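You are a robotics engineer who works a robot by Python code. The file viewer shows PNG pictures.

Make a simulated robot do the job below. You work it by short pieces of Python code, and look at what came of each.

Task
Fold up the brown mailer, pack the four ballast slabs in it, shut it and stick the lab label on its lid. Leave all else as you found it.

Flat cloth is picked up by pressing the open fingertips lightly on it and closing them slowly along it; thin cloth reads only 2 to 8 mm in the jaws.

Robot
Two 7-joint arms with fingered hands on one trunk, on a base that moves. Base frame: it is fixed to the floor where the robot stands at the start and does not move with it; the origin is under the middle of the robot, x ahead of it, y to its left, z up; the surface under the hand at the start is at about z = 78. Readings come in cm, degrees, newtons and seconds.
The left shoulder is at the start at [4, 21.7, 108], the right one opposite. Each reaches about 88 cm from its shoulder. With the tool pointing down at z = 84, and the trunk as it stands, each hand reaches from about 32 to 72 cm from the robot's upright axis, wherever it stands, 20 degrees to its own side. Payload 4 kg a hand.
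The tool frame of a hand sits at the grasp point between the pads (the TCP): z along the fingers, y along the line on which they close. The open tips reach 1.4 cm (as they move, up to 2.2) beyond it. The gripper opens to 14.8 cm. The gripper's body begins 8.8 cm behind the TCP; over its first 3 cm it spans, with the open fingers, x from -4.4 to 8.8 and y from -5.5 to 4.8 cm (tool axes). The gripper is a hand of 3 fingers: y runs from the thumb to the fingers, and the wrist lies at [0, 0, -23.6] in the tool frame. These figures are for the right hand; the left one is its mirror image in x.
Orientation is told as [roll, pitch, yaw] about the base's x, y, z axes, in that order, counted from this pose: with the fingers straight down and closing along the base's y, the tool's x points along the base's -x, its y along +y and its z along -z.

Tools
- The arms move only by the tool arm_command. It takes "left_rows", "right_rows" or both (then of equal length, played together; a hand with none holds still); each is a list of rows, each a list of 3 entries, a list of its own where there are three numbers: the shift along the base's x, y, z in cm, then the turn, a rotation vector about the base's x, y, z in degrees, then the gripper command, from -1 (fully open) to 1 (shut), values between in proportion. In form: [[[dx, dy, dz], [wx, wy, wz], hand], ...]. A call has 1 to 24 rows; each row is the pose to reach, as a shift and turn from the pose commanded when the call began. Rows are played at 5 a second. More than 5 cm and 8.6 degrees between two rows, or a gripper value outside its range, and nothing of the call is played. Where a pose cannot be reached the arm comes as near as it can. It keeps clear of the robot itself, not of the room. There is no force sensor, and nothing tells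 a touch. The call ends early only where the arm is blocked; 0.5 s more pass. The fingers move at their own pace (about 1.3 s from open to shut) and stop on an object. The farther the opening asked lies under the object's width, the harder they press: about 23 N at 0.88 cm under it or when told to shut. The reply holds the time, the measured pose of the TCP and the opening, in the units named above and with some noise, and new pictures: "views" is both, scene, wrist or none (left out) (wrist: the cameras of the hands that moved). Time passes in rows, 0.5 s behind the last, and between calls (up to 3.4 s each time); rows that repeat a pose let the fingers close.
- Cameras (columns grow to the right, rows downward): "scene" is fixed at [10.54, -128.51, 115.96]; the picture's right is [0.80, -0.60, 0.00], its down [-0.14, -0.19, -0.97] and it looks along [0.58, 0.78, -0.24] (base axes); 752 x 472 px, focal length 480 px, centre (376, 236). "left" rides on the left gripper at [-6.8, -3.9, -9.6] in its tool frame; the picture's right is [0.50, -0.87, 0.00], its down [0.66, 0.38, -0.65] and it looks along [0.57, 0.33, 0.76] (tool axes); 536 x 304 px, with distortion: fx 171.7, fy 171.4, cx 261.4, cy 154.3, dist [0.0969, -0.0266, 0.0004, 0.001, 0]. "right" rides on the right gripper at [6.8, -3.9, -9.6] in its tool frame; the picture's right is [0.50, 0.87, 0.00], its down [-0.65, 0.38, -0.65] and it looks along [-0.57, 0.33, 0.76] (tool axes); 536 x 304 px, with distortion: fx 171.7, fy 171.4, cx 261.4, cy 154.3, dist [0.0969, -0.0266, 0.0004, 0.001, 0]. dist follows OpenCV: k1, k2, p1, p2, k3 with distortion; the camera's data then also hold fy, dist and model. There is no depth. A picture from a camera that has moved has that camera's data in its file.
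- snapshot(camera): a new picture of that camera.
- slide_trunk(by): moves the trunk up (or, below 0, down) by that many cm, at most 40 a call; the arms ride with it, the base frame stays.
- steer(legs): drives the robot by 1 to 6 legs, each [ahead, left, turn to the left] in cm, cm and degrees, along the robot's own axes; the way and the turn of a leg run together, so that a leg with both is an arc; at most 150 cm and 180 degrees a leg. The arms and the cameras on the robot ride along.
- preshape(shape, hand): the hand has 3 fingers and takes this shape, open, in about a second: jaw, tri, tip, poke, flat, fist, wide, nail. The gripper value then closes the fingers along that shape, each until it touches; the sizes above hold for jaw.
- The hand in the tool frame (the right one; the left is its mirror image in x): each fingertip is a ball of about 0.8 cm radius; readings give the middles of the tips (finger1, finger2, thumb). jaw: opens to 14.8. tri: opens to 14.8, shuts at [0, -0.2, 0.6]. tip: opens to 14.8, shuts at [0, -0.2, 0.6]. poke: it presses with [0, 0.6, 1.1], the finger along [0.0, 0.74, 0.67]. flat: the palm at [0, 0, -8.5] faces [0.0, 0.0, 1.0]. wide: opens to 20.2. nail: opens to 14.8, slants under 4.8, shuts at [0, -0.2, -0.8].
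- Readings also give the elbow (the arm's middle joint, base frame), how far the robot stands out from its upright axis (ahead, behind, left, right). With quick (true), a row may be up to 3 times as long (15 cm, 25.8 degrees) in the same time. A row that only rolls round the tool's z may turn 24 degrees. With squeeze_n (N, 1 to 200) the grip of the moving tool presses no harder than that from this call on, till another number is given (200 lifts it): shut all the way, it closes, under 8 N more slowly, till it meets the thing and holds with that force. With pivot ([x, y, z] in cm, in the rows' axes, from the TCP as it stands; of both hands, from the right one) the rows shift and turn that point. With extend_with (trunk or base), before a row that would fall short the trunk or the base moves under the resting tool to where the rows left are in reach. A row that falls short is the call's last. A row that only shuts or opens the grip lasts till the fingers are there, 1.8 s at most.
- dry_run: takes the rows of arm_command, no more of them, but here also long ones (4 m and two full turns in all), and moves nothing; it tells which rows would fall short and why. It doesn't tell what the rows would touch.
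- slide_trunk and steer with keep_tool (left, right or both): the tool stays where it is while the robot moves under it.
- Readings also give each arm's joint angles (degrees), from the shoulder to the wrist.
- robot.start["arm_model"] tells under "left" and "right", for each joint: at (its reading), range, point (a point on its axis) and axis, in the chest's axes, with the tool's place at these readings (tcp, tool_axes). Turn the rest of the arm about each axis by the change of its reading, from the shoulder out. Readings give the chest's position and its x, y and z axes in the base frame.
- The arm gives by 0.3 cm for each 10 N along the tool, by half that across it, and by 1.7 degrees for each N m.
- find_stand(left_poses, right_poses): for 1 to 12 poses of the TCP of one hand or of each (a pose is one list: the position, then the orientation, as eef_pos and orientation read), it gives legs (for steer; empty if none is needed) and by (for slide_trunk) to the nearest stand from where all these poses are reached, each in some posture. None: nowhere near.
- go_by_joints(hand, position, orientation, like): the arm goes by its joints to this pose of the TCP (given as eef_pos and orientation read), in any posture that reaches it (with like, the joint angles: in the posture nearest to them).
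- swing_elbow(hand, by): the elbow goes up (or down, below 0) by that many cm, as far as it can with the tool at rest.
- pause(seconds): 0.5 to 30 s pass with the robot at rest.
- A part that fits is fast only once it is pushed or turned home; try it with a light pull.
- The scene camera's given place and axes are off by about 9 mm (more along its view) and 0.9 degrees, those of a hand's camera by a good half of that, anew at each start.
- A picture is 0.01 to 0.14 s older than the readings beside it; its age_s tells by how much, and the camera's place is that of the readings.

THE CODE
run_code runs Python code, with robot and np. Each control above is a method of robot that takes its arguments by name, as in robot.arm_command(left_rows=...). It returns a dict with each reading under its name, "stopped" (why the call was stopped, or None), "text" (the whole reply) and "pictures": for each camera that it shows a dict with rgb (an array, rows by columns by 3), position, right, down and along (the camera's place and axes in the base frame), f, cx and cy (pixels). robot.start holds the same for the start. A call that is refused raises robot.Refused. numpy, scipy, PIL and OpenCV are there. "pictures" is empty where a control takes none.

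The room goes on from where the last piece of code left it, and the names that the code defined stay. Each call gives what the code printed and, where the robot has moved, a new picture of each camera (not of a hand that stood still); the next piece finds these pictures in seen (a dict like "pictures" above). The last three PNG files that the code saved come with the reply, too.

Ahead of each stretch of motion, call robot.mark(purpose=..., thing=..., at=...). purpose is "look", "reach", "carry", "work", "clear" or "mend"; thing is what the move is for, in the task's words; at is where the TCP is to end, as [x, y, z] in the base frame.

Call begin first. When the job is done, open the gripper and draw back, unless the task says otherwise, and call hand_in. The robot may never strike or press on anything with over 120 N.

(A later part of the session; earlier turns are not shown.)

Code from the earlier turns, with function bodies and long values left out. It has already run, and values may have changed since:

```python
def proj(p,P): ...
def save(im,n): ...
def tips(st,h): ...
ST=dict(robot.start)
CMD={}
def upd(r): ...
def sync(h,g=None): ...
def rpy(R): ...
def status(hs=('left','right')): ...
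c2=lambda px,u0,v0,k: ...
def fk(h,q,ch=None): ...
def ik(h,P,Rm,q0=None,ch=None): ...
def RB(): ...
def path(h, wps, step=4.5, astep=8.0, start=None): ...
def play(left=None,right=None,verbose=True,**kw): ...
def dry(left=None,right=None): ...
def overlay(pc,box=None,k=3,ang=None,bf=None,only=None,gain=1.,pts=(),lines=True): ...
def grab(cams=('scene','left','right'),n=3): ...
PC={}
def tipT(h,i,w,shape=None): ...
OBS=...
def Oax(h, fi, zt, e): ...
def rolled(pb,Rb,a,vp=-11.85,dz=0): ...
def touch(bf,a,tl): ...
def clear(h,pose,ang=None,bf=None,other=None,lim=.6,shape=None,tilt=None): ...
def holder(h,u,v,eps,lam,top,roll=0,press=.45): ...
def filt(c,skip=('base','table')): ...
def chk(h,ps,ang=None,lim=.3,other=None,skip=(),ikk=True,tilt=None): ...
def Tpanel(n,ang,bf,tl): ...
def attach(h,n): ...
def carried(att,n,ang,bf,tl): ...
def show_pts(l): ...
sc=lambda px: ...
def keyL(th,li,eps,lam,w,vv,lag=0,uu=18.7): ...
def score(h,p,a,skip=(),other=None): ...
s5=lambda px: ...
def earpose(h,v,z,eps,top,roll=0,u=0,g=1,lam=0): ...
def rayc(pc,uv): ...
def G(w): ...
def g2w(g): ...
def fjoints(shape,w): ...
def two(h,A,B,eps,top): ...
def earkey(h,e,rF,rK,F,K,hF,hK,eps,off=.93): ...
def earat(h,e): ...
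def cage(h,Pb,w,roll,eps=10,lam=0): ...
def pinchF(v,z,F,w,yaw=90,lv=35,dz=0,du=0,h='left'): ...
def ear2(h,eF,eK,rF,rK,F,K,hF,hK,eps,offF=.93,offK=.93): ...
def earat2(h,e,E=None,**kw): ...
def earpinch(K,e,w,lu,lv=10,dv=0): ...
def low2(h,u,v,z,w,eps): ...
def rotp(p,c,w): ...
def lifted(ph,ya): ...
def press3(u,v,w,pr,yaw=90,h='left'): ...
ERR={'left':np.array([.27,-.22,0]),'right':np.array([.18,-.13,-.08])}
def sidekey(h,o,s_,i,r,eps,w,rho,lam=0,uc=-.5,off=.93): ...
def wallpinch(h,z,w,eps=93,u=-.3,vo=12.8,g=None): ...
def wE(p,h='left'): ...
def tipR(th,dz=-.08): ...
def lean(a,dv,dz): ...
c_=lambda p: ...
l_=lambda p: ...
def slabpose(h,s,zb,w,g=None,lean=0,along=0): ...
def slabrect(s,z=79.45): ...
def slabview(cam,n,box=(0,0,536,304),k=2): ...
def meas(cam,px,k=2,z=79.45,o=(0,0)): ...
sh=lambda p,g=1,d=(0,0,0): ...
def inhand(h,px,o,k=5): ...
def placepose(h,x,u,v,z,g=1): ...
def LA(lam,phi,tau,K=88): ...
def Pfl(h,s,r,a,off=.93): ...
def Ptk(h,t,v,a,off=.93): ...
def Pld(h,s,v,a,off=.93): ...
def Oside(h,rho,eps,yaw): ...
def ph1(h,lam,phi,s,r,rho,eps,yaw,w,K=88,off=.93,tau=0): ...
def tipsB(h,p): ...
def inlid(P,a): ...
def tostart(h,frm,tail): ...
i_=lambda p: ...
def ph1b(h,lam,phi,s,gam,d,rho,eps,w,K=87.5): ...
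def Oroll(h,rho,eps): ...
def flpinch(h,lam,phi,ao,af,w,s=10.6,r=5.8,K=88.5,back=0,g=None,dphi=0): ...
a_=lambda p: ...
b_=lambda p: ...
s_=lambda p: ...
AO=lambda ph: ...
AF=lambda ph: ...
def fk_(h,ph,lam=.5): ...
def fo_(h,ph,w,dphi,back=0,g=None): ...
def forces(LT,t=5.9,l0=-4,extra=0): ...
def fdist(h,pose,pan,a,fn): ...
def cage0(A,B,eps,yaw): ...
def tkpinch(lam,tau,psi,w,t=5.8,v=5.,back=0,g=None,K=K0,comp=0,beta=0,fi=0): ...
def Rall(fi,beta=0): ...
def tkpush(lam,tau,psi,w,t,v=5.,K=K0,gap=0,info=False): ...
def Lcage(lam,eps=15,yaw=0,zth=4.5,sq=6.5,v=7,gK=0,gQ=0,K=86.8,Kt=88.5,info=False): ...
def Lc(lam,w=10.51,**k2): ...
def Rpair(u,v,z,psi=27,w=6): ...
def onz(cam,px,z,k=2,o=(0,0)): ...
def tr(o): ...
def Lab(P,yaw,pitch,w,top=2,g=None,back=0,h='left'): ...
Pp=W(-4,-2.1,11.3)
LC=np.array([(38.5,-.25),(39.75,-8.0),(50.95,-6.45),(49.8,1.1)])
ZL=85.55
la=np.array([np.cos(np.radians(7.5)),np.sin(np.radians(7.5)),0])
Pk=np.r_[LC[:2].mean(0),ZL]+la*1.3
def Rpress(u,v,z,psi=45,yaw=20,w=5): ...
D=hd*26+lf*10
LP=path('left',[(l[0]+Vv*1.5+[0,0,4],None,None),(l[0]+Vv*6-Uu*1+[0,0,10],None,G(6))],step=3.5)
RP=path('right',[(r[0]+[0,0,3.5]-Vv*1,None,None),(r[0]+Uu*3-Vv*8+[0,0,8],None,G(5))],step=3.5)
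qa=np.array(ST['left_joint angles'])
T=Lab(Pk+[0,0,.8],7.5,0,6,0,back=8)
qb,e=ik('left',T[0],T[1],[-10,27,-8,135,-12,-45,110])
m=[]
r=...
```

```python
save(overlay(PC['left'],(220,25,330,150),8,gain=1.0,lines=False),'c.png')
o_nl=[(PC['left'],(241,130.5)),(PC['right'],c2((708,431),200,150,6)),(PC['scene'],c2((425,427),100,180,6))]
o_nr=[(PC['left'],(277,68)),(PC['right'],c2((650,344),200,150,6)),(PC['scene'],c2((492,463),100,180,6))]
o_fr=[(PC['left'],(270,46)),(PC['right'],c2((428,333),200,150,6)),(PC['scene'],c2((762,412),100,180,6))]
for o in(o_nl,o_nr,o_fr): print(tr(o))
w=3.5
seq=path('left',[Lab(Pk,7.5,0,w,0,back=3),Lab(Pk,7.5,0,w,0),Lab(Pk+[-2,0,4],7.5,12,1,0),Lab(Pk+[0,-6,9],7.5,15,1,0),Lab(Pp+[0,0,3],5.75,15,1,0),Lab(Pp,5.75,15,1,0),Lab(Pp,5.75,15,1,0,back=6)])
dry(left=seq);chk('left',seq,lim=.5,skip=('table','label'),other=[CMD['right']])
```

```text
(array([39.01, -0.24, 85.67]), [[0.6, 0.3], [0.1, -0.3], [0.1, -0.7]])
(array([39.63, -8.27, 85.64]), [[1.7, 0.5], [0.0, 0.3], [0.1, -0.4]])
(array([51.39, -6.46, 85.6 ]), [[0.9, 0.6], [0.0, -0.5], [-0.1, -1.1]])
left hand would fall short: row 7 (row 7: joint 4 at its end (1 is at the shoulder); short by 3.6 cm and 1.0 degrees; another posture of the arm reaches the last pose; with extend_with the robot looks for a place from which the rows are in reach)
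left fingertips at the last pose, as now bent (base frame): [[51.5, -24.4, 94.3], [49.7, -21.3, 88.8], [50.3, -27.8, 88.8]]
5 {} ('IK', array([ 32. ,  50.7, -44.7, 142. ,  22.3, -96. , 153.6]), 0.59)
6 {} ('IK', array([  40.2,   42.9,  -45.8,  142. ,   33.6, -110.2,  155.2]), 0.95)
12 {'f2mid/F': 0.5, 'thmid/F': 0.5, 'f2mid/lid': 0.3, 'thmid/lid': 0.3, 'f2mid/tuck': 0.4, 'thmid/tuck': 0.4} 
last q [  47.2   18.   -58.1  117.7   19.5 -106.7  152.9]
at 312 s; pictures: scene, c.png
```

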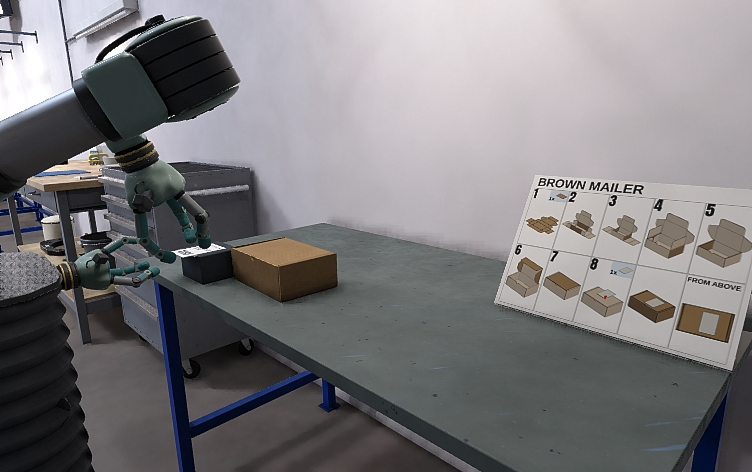

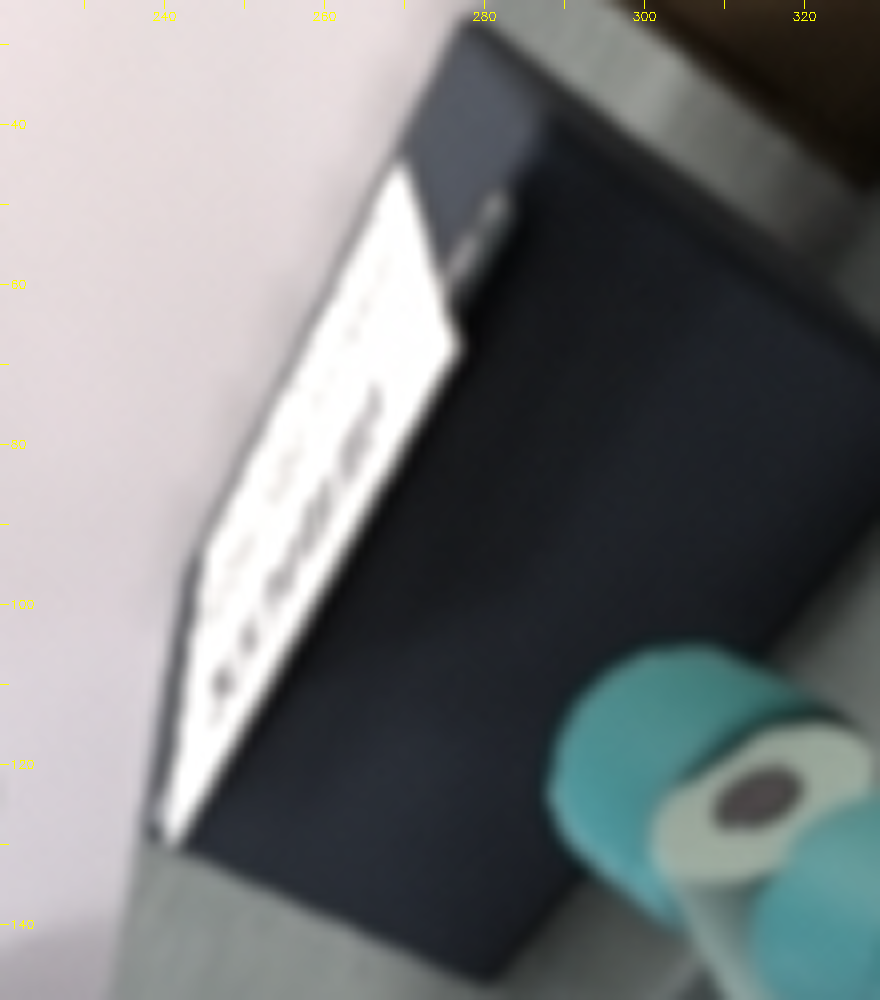

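```python
LC=np.array([(38.85,-.3),(39.8,-8.15),(51.3,-6.5),(50.25,1.2)]);ZL=85.62;OBS['label']=([tuple(x) for x in LC],85.65)
Pk=np.r_[LC[:2].mean(0),ZL]+la*1.25
ERR['left']=np.array([.08,.05,0])
Pg=Lab(Pk,7.5,0,.3,0,back=-.12)
LP=path('left',[(wE(Pg)[0]-la*3.2+[0,0,-.15],Pg[1],G(3.5),2.4),(wE(Pg)[0],Pg[1],G(3),1.2)])
chk('left',LP,lim=.8,skip=('table','label'));print(len(LP),Pg[0])
robot.mark(purpose='reach',thing='lab label',at=[float(x) for x in Pg[0]])
play(left=LP)
grab(('scene','left'))
LP3=np.c_[LC,[ZL]*4]
save(overlay(PC['scene'],(100,200,250,310),7,gain=1.2,lines=False),'a.png')
save(overlay(PC['left'],(130,0,400,250),4,gain=1.0,lines=False,pts=list(LP3)+[Pk]),'c.png')
```

```text
5 {'f2tip/block': 0.8} 
last q [ 17.4  52.3 -47.1 127.4 -21.1 -68.9 163.7]
6 [40.23712927 -4.1049159  85.38251045]
left pos [40.3, -3.96, 85.47] err [-0.02  0.09  0.09] rerr [ 0.1  0.1 -0.1] w 2.92 q [8.4, 47.0, -33.5, 128.7, -20.1, -61.3, 151.5] tips [[-1.9, 1.07, 0.58], [1.97, 1.09, 0.6], [0.0, -2.22, 0.59]]
t 314.6 stopped None chest [-9.73, -37.21, 107.57]
at 315 s; pictures: scene, left, a.png, c.png
```

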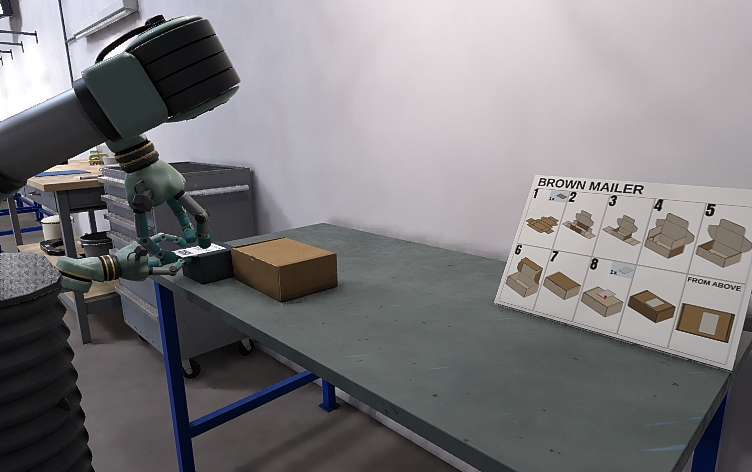

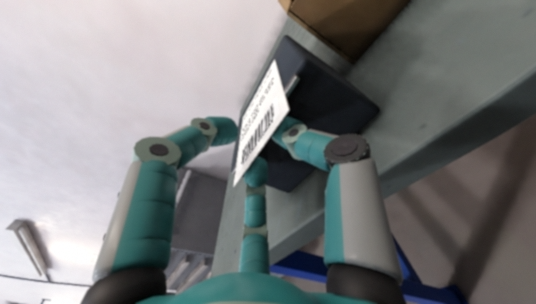

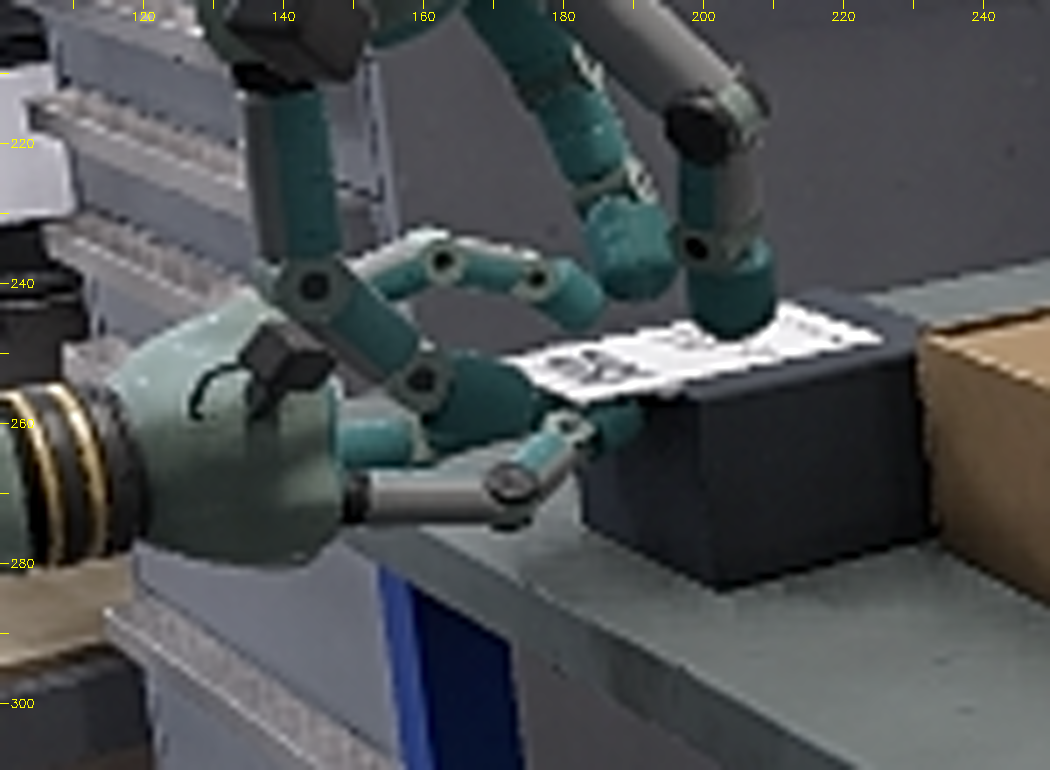

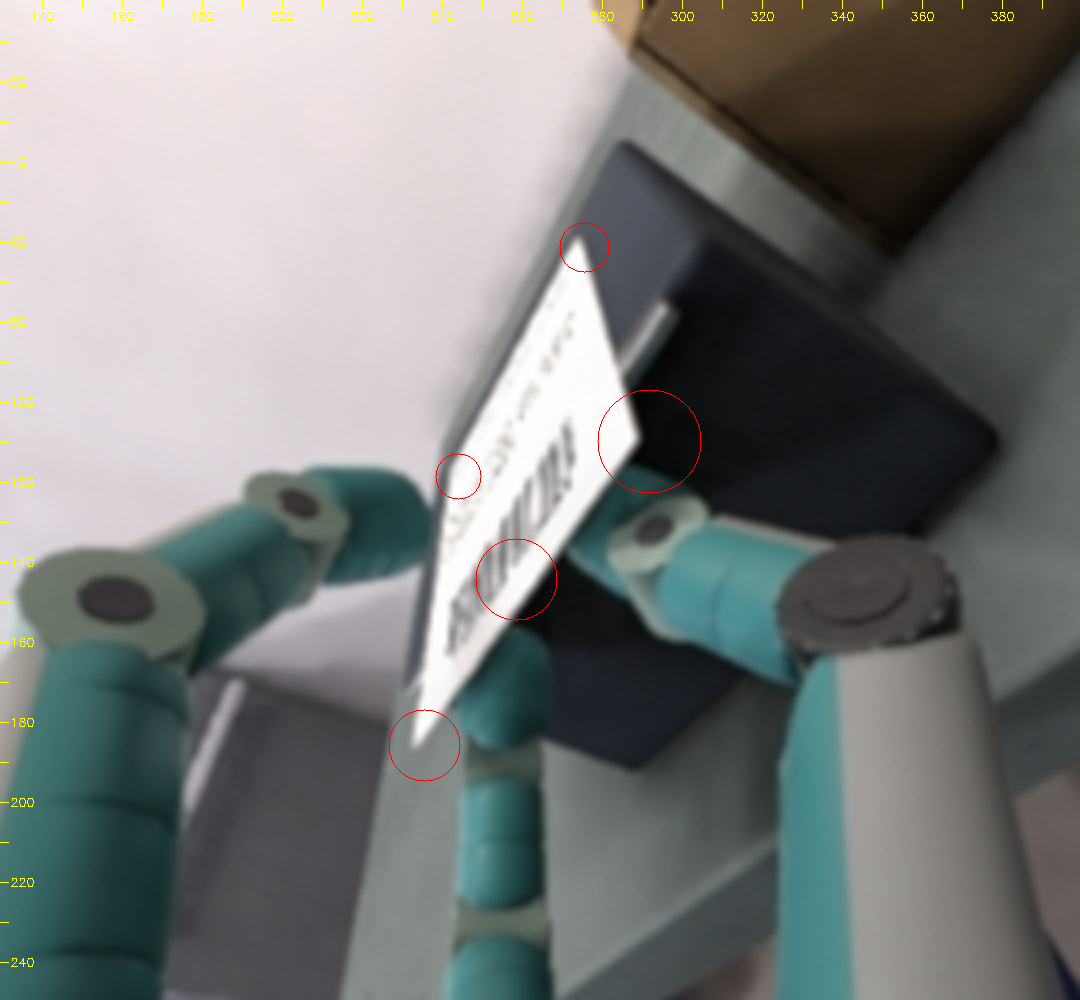

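```python
play(left=[sh(CMD['left'],1)],squeeze_n=14)
grab(('scene','left'))
save(overlay(PC['scene'],(100,200,250,310),7,gain=1.2,lines=False),'a.png')
save(overlay(PC['left'],(130,0,400,250),4,gain=1.0,lines=False,pts=list(LP3)),'c.png')
```

```text
left pos [40.1, -3.89, 85.29] err [-0.22  0.16 -0.09] rerr [ 0.2  0.2 -0.1] w 0.0 q [8.2, 47.1, -33.5, 128.8, -20.1, -61.3, 151.5] tips [[-0.79, 0.52, 0.76], [0.89, 0.29, 0.67], [0.03, -0.93, 0.61]]
t 316.0 stopped None chest [-9.75, -37.21, 107.57]
at 316 s; pictures: scene, left, a.png, c.png
```

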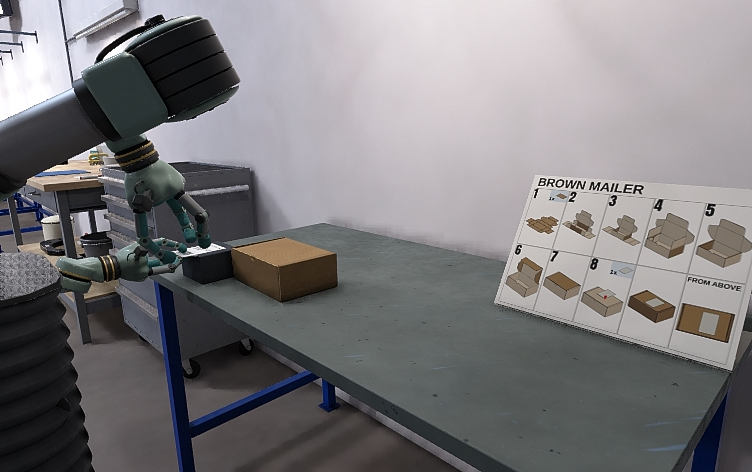

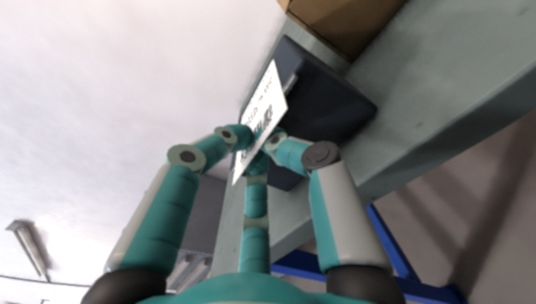

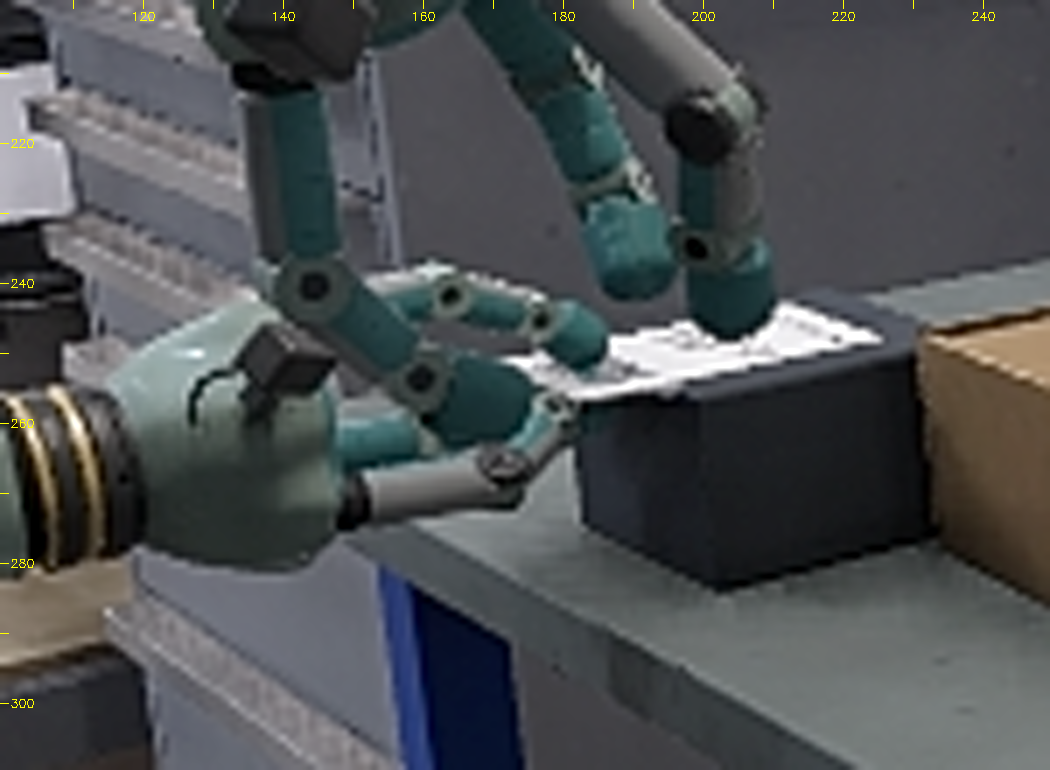

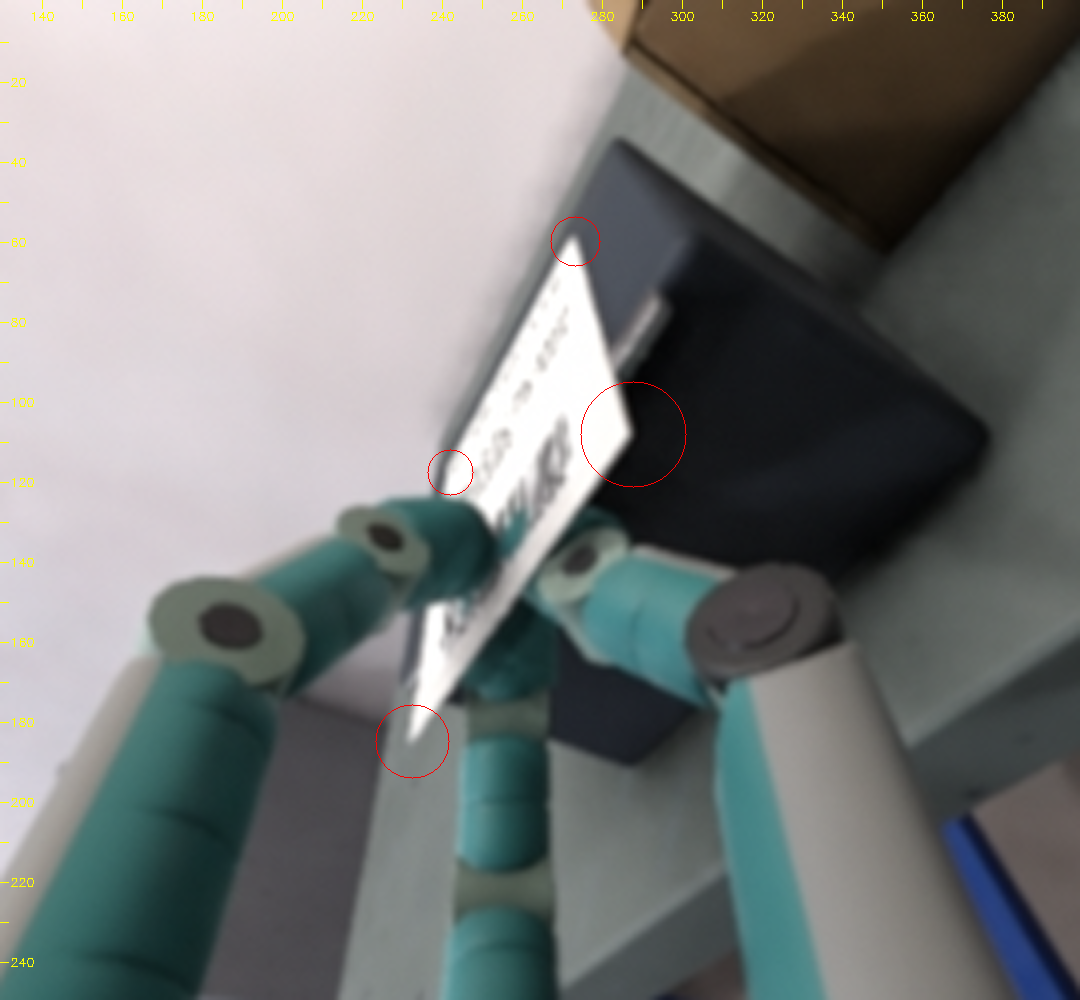

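```python
c=CMD['left']
LP=path('left',[(c[0]-la*.6+[0,0,1.0],None,1,.4),(c[0]-la*1.+[0,0,2.5],None,1,.8)])
robot.mark(purpose='carry',thing='lab label',at=[float(x) for x in LP[-1][0]])
play(left=LP)
grab(('scene','left','right'))
save(overlay(PC['scene'],(100,200,250,310),7,gain=1.2,lines=False),'a.png')
save(overlay(PC['right'],(200,150,380,280),6,gain=1.2,lines=False),'b.png')
save(overlay(PC['left'],(130,0,400,250),4,gain=1.0,lines=False,pts=list(LP3)),'c.png')
```

```text
left pos [39.48, -4.02, 87.18] err [ 0.15  0.17 -0.7 ] rerr [ 0.3  1.4 -0.2] w 0.0 q [8.9, 48.0, -32.4, 133.5, -13.5, -65.9, 148.3] tips [[-0.8, 0.42, 0.69], [0.73, 0.12, 0.51], [0.03, -0.93, 0.61]]
t 317.6 stopped None chest [-9.49, -37.07, 107.49]
at 318 s; pictures: scene, left, a.png, b.png, c.png
```

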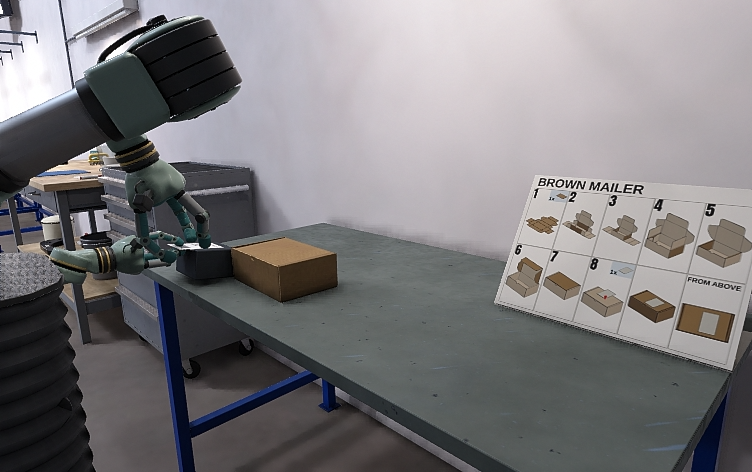

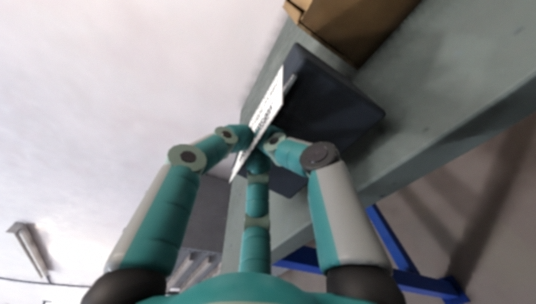

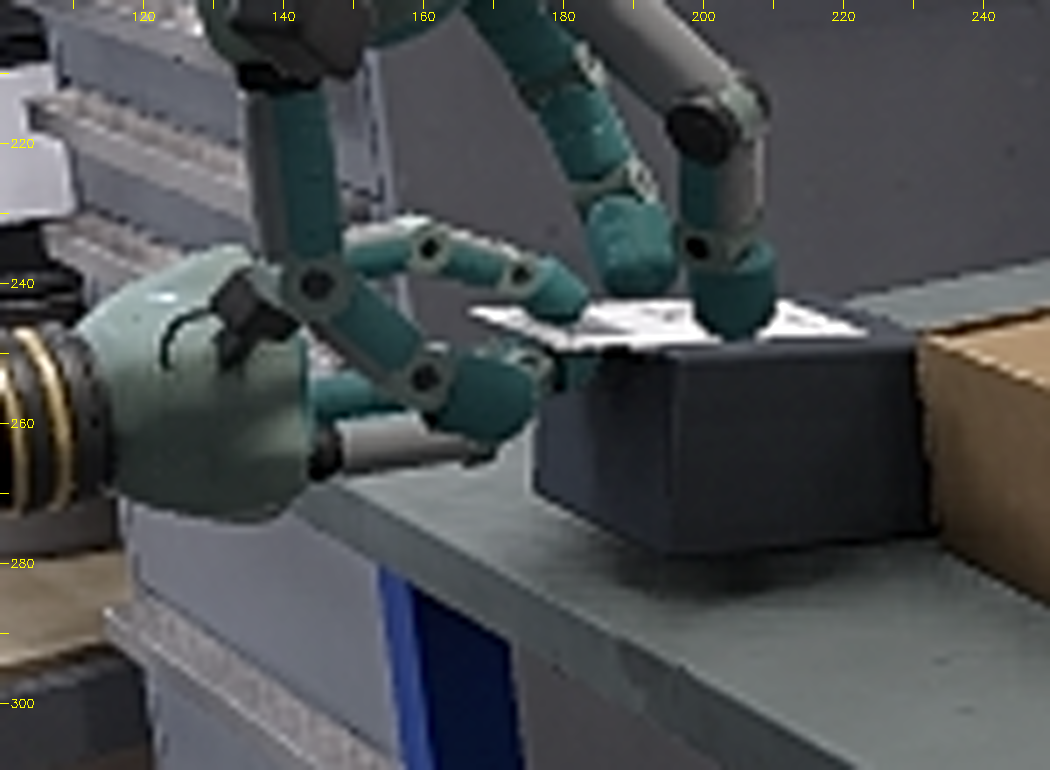

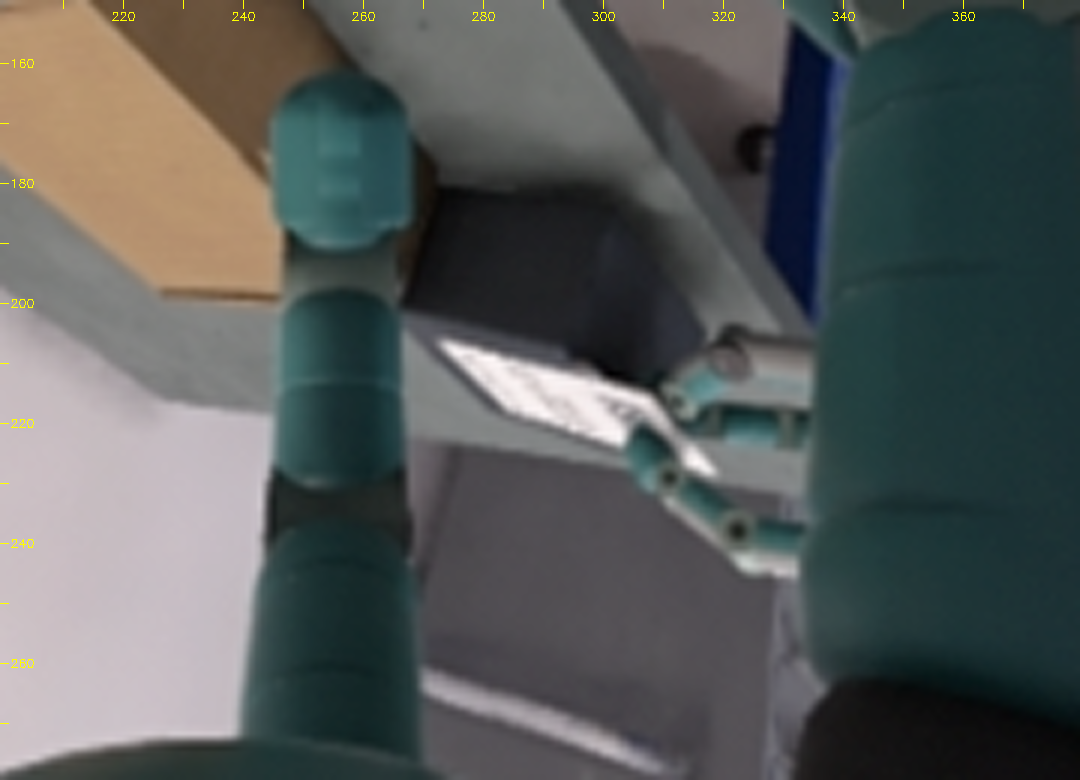

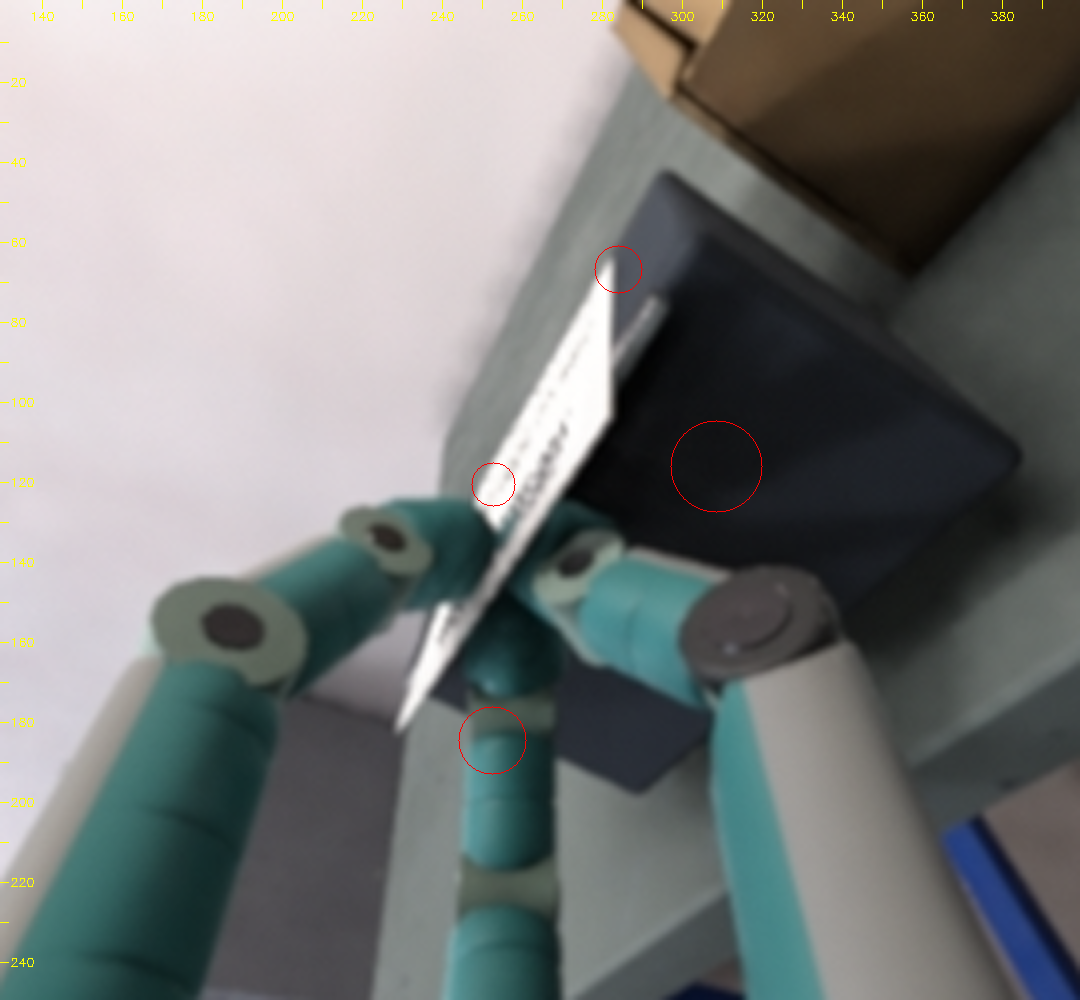

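```python
def Rone(P,yaw,psi,w):
    s,y=np.radians(psi),np.radians(yaw);zt=np.array([np.sin(s)*np.cos(y),np.sin(s)*np.sin(y),-np.cos(s)])
    Rm=Oax('right',0,RB().T@zt,[0,0,-1.]);return [np.array(P,float)-Rm@tipT('right',0,w),Rm,G(w)]
lb=np.array([-la[1],la[0],0])
Ph=np.r_[LC[1],85.3+.8]+la*5.6-lb*1.15;print(Ph)
for yaw,psi,w in((55,45,9),(65,45,9),(50,40,9),(60,50,9)):
    p=Rone(Ph,yaw,psi,w);print(yaw,psi,ik('right',p[0],p[1]),clear('right',p,lim=2.0,other=wE(Pg)))
p=Rone(Ph+[0,0,1.6],58,45,9);p2=Rone(Ph+[-2,-7,7],55,42,9)
RP=path('right',[p2,p]);LP=path('left',[(wE(Pg)[0]+[0,0,.05],Pg[1],1,.5)])
chk('right',RP,lim=1.5,other=LP);dry(left=LP,right=RP+[Rone(Ph+[0,0,-.8],58,45,9)]);print(len(RP),len(LP))
```

```text
[45.50219634 -8.55921491 86.1       ]
55 45 (array([  94.2,   -8. ,  -98.1,   68.4, -123.5,   52.3,   85.5]), 0.0) {'f1mid/block': 0.9, 'f1dist/block': 0.4, 'f1tip/block': -0.0, 'f1mid/label': 2.0, 'f1dist/label': 1.3, 'f1tip/label': 0.5}
65 45 (array([  91.1,   -6.7,  -93.2,   65.6, -114.6,   51.1,   65.8]), 0.0) {'f1mid/block': 0.9, 'f1dist/block': 0.4, 'f1tip/block': -0.0, 'f1dist/label': 1.4, 'f1tip/label': 0.5}
50 40 (array([  95.1,  -12.1,  -97.8,   61.8, -121.1,   59.2,   82.9]), 0.0) {'f1mid/block': 1.0, 'f1dist/block': 0.5, 'f1tip/block': -0.0, 'f1mid/label': 1.9, 'f1dist/label': 1.2, 'f1tip/label': 0.5}
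60 50 (array([  92.9,   -4.3,  -98.3,   73.3, -125.2,   44.9,   86.9]), 0.0) {'f1mid/block': 0.8, 'f1dist/block': 0.3, 'f1tip/block': -0.0, 'f1dist/label': 1.3, 'f1tip/label': 0.5}
last q [  93.9   -7.4  -94.3   67.7 -121.3   54.2   77.9]
every row is in reach
left fingertips at the last pose, as now bent (base frame): [[41.0, -4.0, 86.3], [40.8, -3.6, 84.9], [41.0, -4.8, 85.0]]
right fingertips at the last pose, as now bent (base frame): [[46.4, -7.1, 86.7], [45.8, -2.8, 90.1], [50.6, -5.7, 90.1]]
10 6
at 318 s; pictures: scene
```

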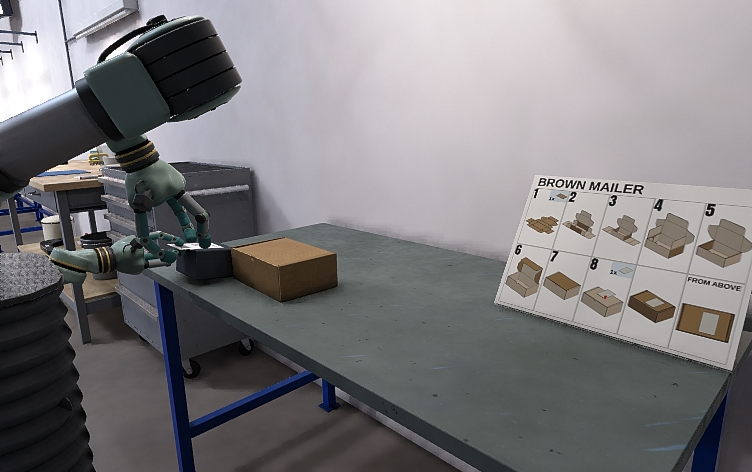

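```python
ERR['right']=np.array([.15,-.12,-.15])
RP=path('right',[wE(p2,'right'),wE(p,'right')+[3.]])
robot.mark(purpose='mend',thing='label stand',at=[float(x) for x in p[0]])
play(left=LP,right=RP)
grab(('scene','left','right'))
BK=np.c_[np.array(OBS['block'][0]),[85.3]*4]
save(overlay(PC['scene'],(100,200,250,310),7,gain=1.2,lines=False),'a.png')
save(overlay(PC['right'],(130,30,430,280),4,gain=1.5,lines=False,pts=list(LP3)+list(BK)+[Ph-[0,0,.8]]),'b.png')
save(overlay(PC['left'],(130,0,400,250),4,gain=1.2,lines=False,pts=list(LP3)+list(BK)),'c.png')
```

```text
left pos [40.04, -4.08, 85.25] err [-0.28 -0.03 -0.18] rerr [ 0.3  0.5 -0.2] w 0.0 q [7.8, 46.0, -32.7, 129.0, -19.6, -61.1, 149.6] tips [[-0.73, 0.51, 0.55], [0.6, 0.08, 0.51], [0.02, -0.75, 0.6]]
right pos [47.61, -5.88, 91.34] err [ 0.2  -0.02 -0.38] rerr [-0.  -0.1  0.2] w 8.96 q [93.0, -7.1, -93.1, 68.2, -123.0, 55.2, 77.4] tips [[4.56, 2.55, 0.61], [-4.51, 2.55, 0.66], [-0.05, -5.31, 0.58]]
t 320.5 stopped None chest [-9.71, -37.05, 107.45]
at 320 s; pictures: scene, right, left, a.png, b.png, c.png
```

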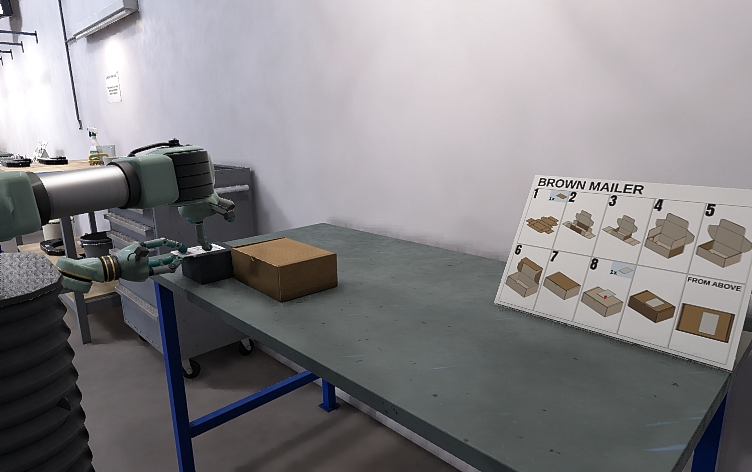

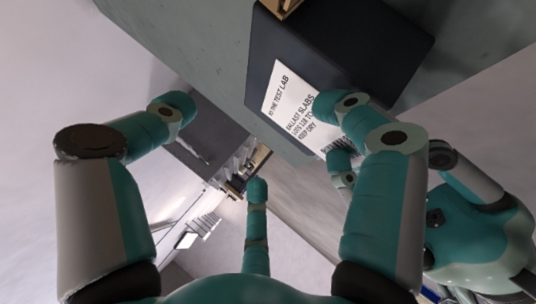

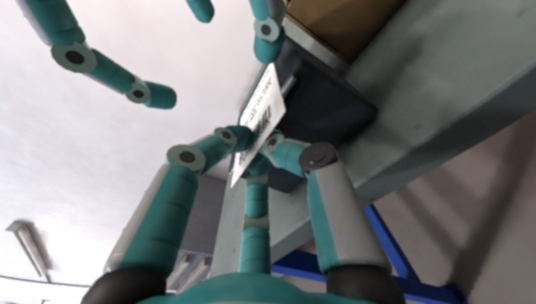

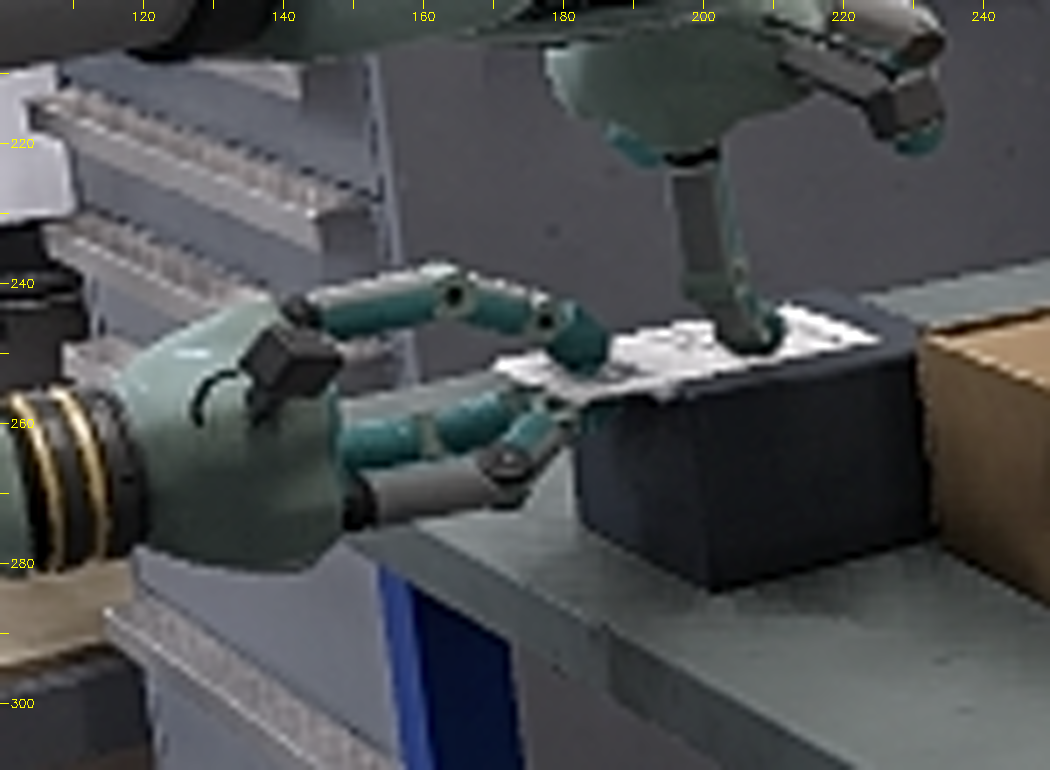

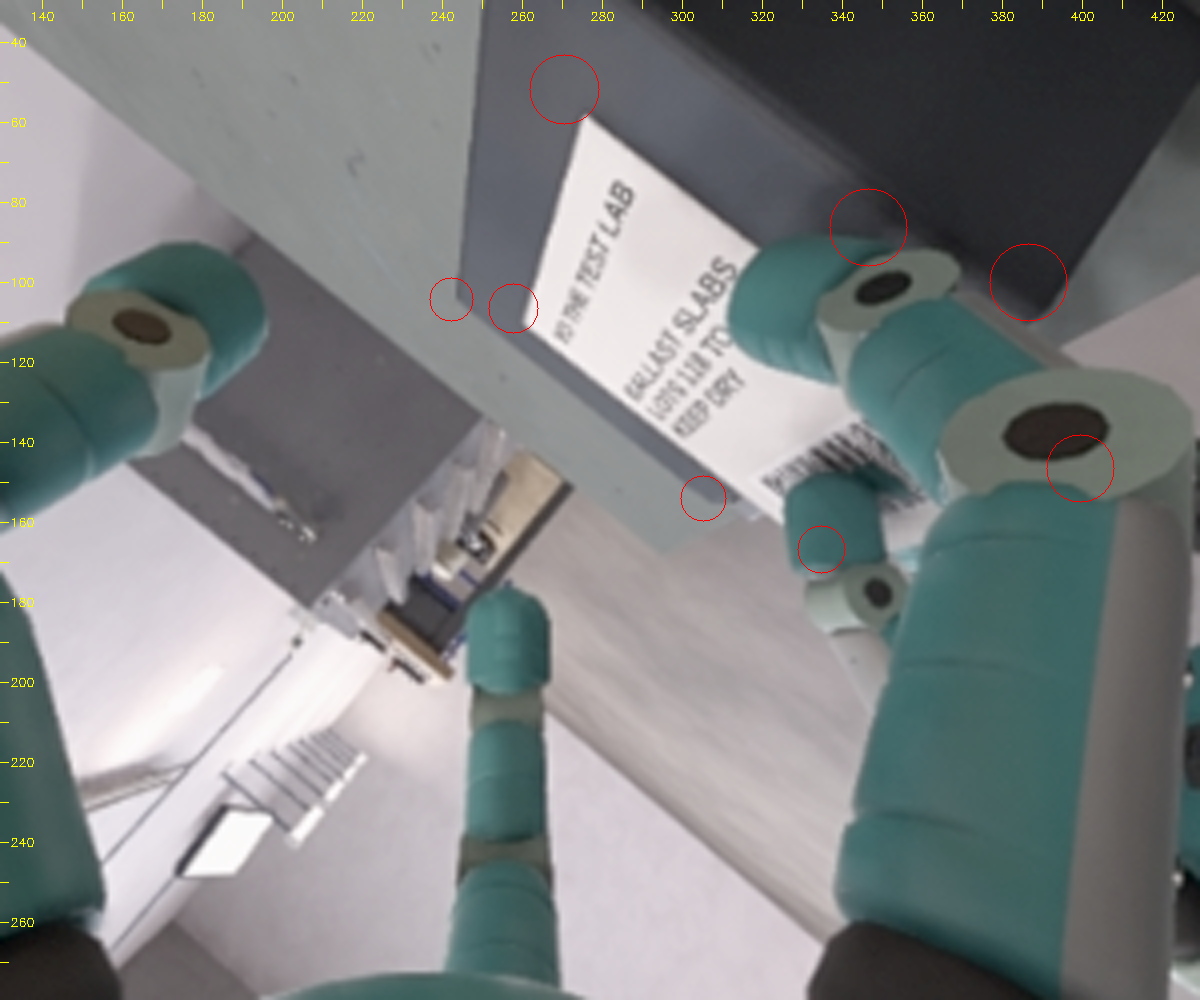

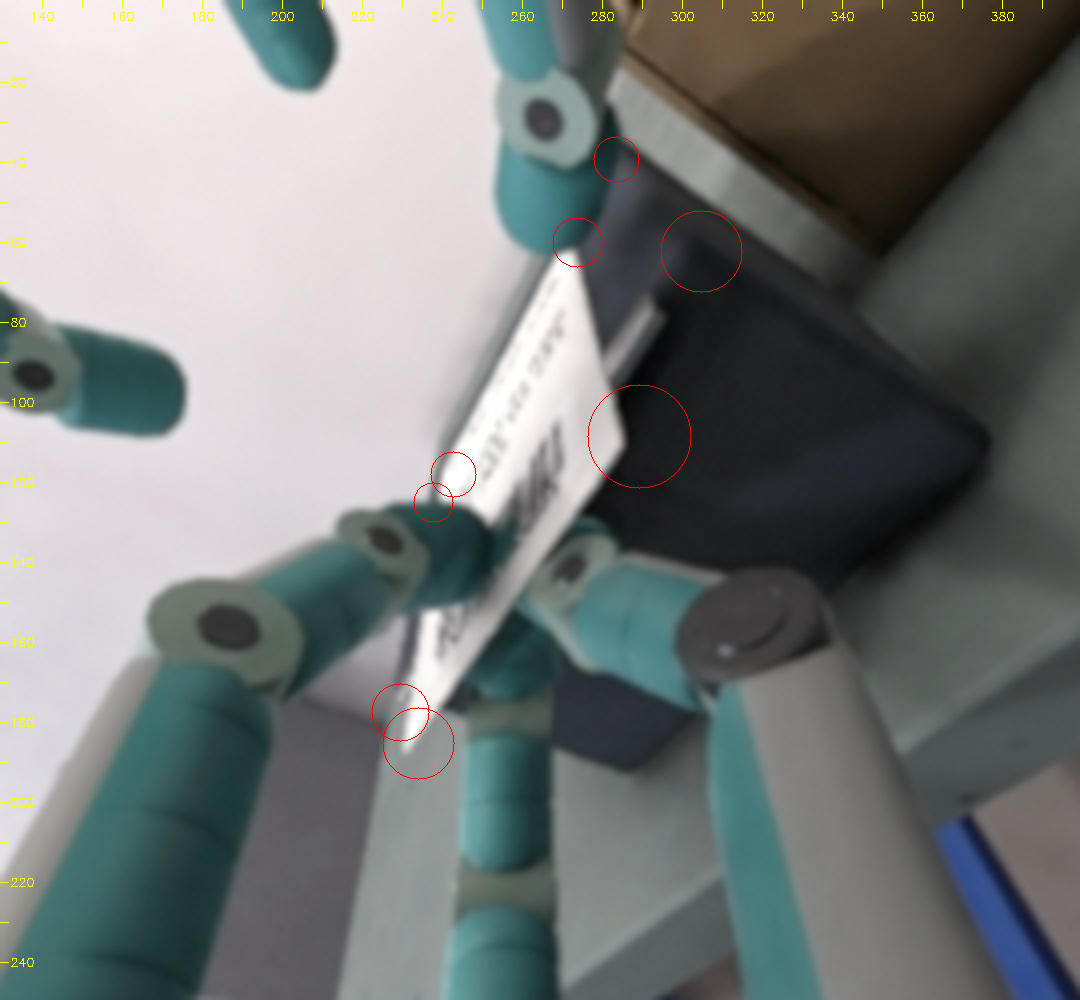

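```python
for nm,pts,z in(('label',[(583,115),(757,248)],85.62),('block',[(700,40),(900,205),(1038,312)],85.3)):
    print(nm,[(round(float((onz('right',q_,z,4,(130,30))-Ph)@la),2),round(float((onz('right',q_,z,4,(130,30))-Ph)@lb),2)) for q_ in pts])
tp=tips(ST,'right');print(tp.round(2),((tp[0]-Ph)@np.stack([la,lb,[0,0,1]],1)).round(2))
print('L cam proj of R f1',(proj(PC['left'],tp[:1])-[130,0])*4,'R cam',(proj(PC['right'],tp[:1])-[130,30])*4)
```

```text
label [(5.49, 1.5), (1.26, 1.45)]
block [(4.03, -0.83), (-0.11, -0.65), (-2.84, -0.53)]
[[45.96 -8.69 87.21]
 [45.04 -1.55 92.72]
 [52.72 -6.32 92.85]] [ 0.44 -0.19  1.11]
L cam proj of R f1 [[566.83337307 189.24233071]] R cam [[792.39248277 278.77531487]]
at 320 s; pictures: none, as the robot has not moved
```

```python
ERR['right']=np.array([-.2,.02,.38])
Ph2=Ph+lb*.2-la*.2;hb=np.array([np.cos(np.radians(58)),np.sin(np.radians(58)),0])
RP=[wE(Rone(Ph2+[0,0,dz]-hb*b,58,45,9),'right') for dz,b in((.5,0),(0,0),(-.45,.18),(-.9,.36))]
for q_ in RP:q_[2]=CMD['right'][2]
robot.mark(purpose='work',thing='label stand',at=[float(x) for x in RP[-1][0]])
play(right=RP)
tp=tips(ST,'right');print(((tp[0]-Ph)@np.stack([la,lb,[0,0,1]],1)).round(2))
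grab(('scene','left','right'))
save(overlay(PC['scene'],(100,200,250,310),7,gain=1.2,lines=False),'a.png')
save(overlay(PC['right'],(130,30,430,280),4,gain=1.5,lines=False),'b.png')
save(overlay(PC['left'],(130,0,400,250),4,gain=1.2,lines=False),'c.png')
```

```text
right pos [46.73, -5.71, 90.0] err [0.08 0.14 0.25] rerr [-0.2 -0.   0.2] w 8.66 q [92.8, -7.2, -95.4, 69.9, -124.1, 53.6, 81.1] tips [[4.08, 2.28, 0.49], [-4.51, 2.55, 0.66], [-0.05, -5.31, 0.58]]
t 321.8 stopped None chest [-9.66, -37.04, 107.11]
[-0.23  0.32  0.25]
at 322 s; pictures: scene, right, a.png, b.png, c.png
```

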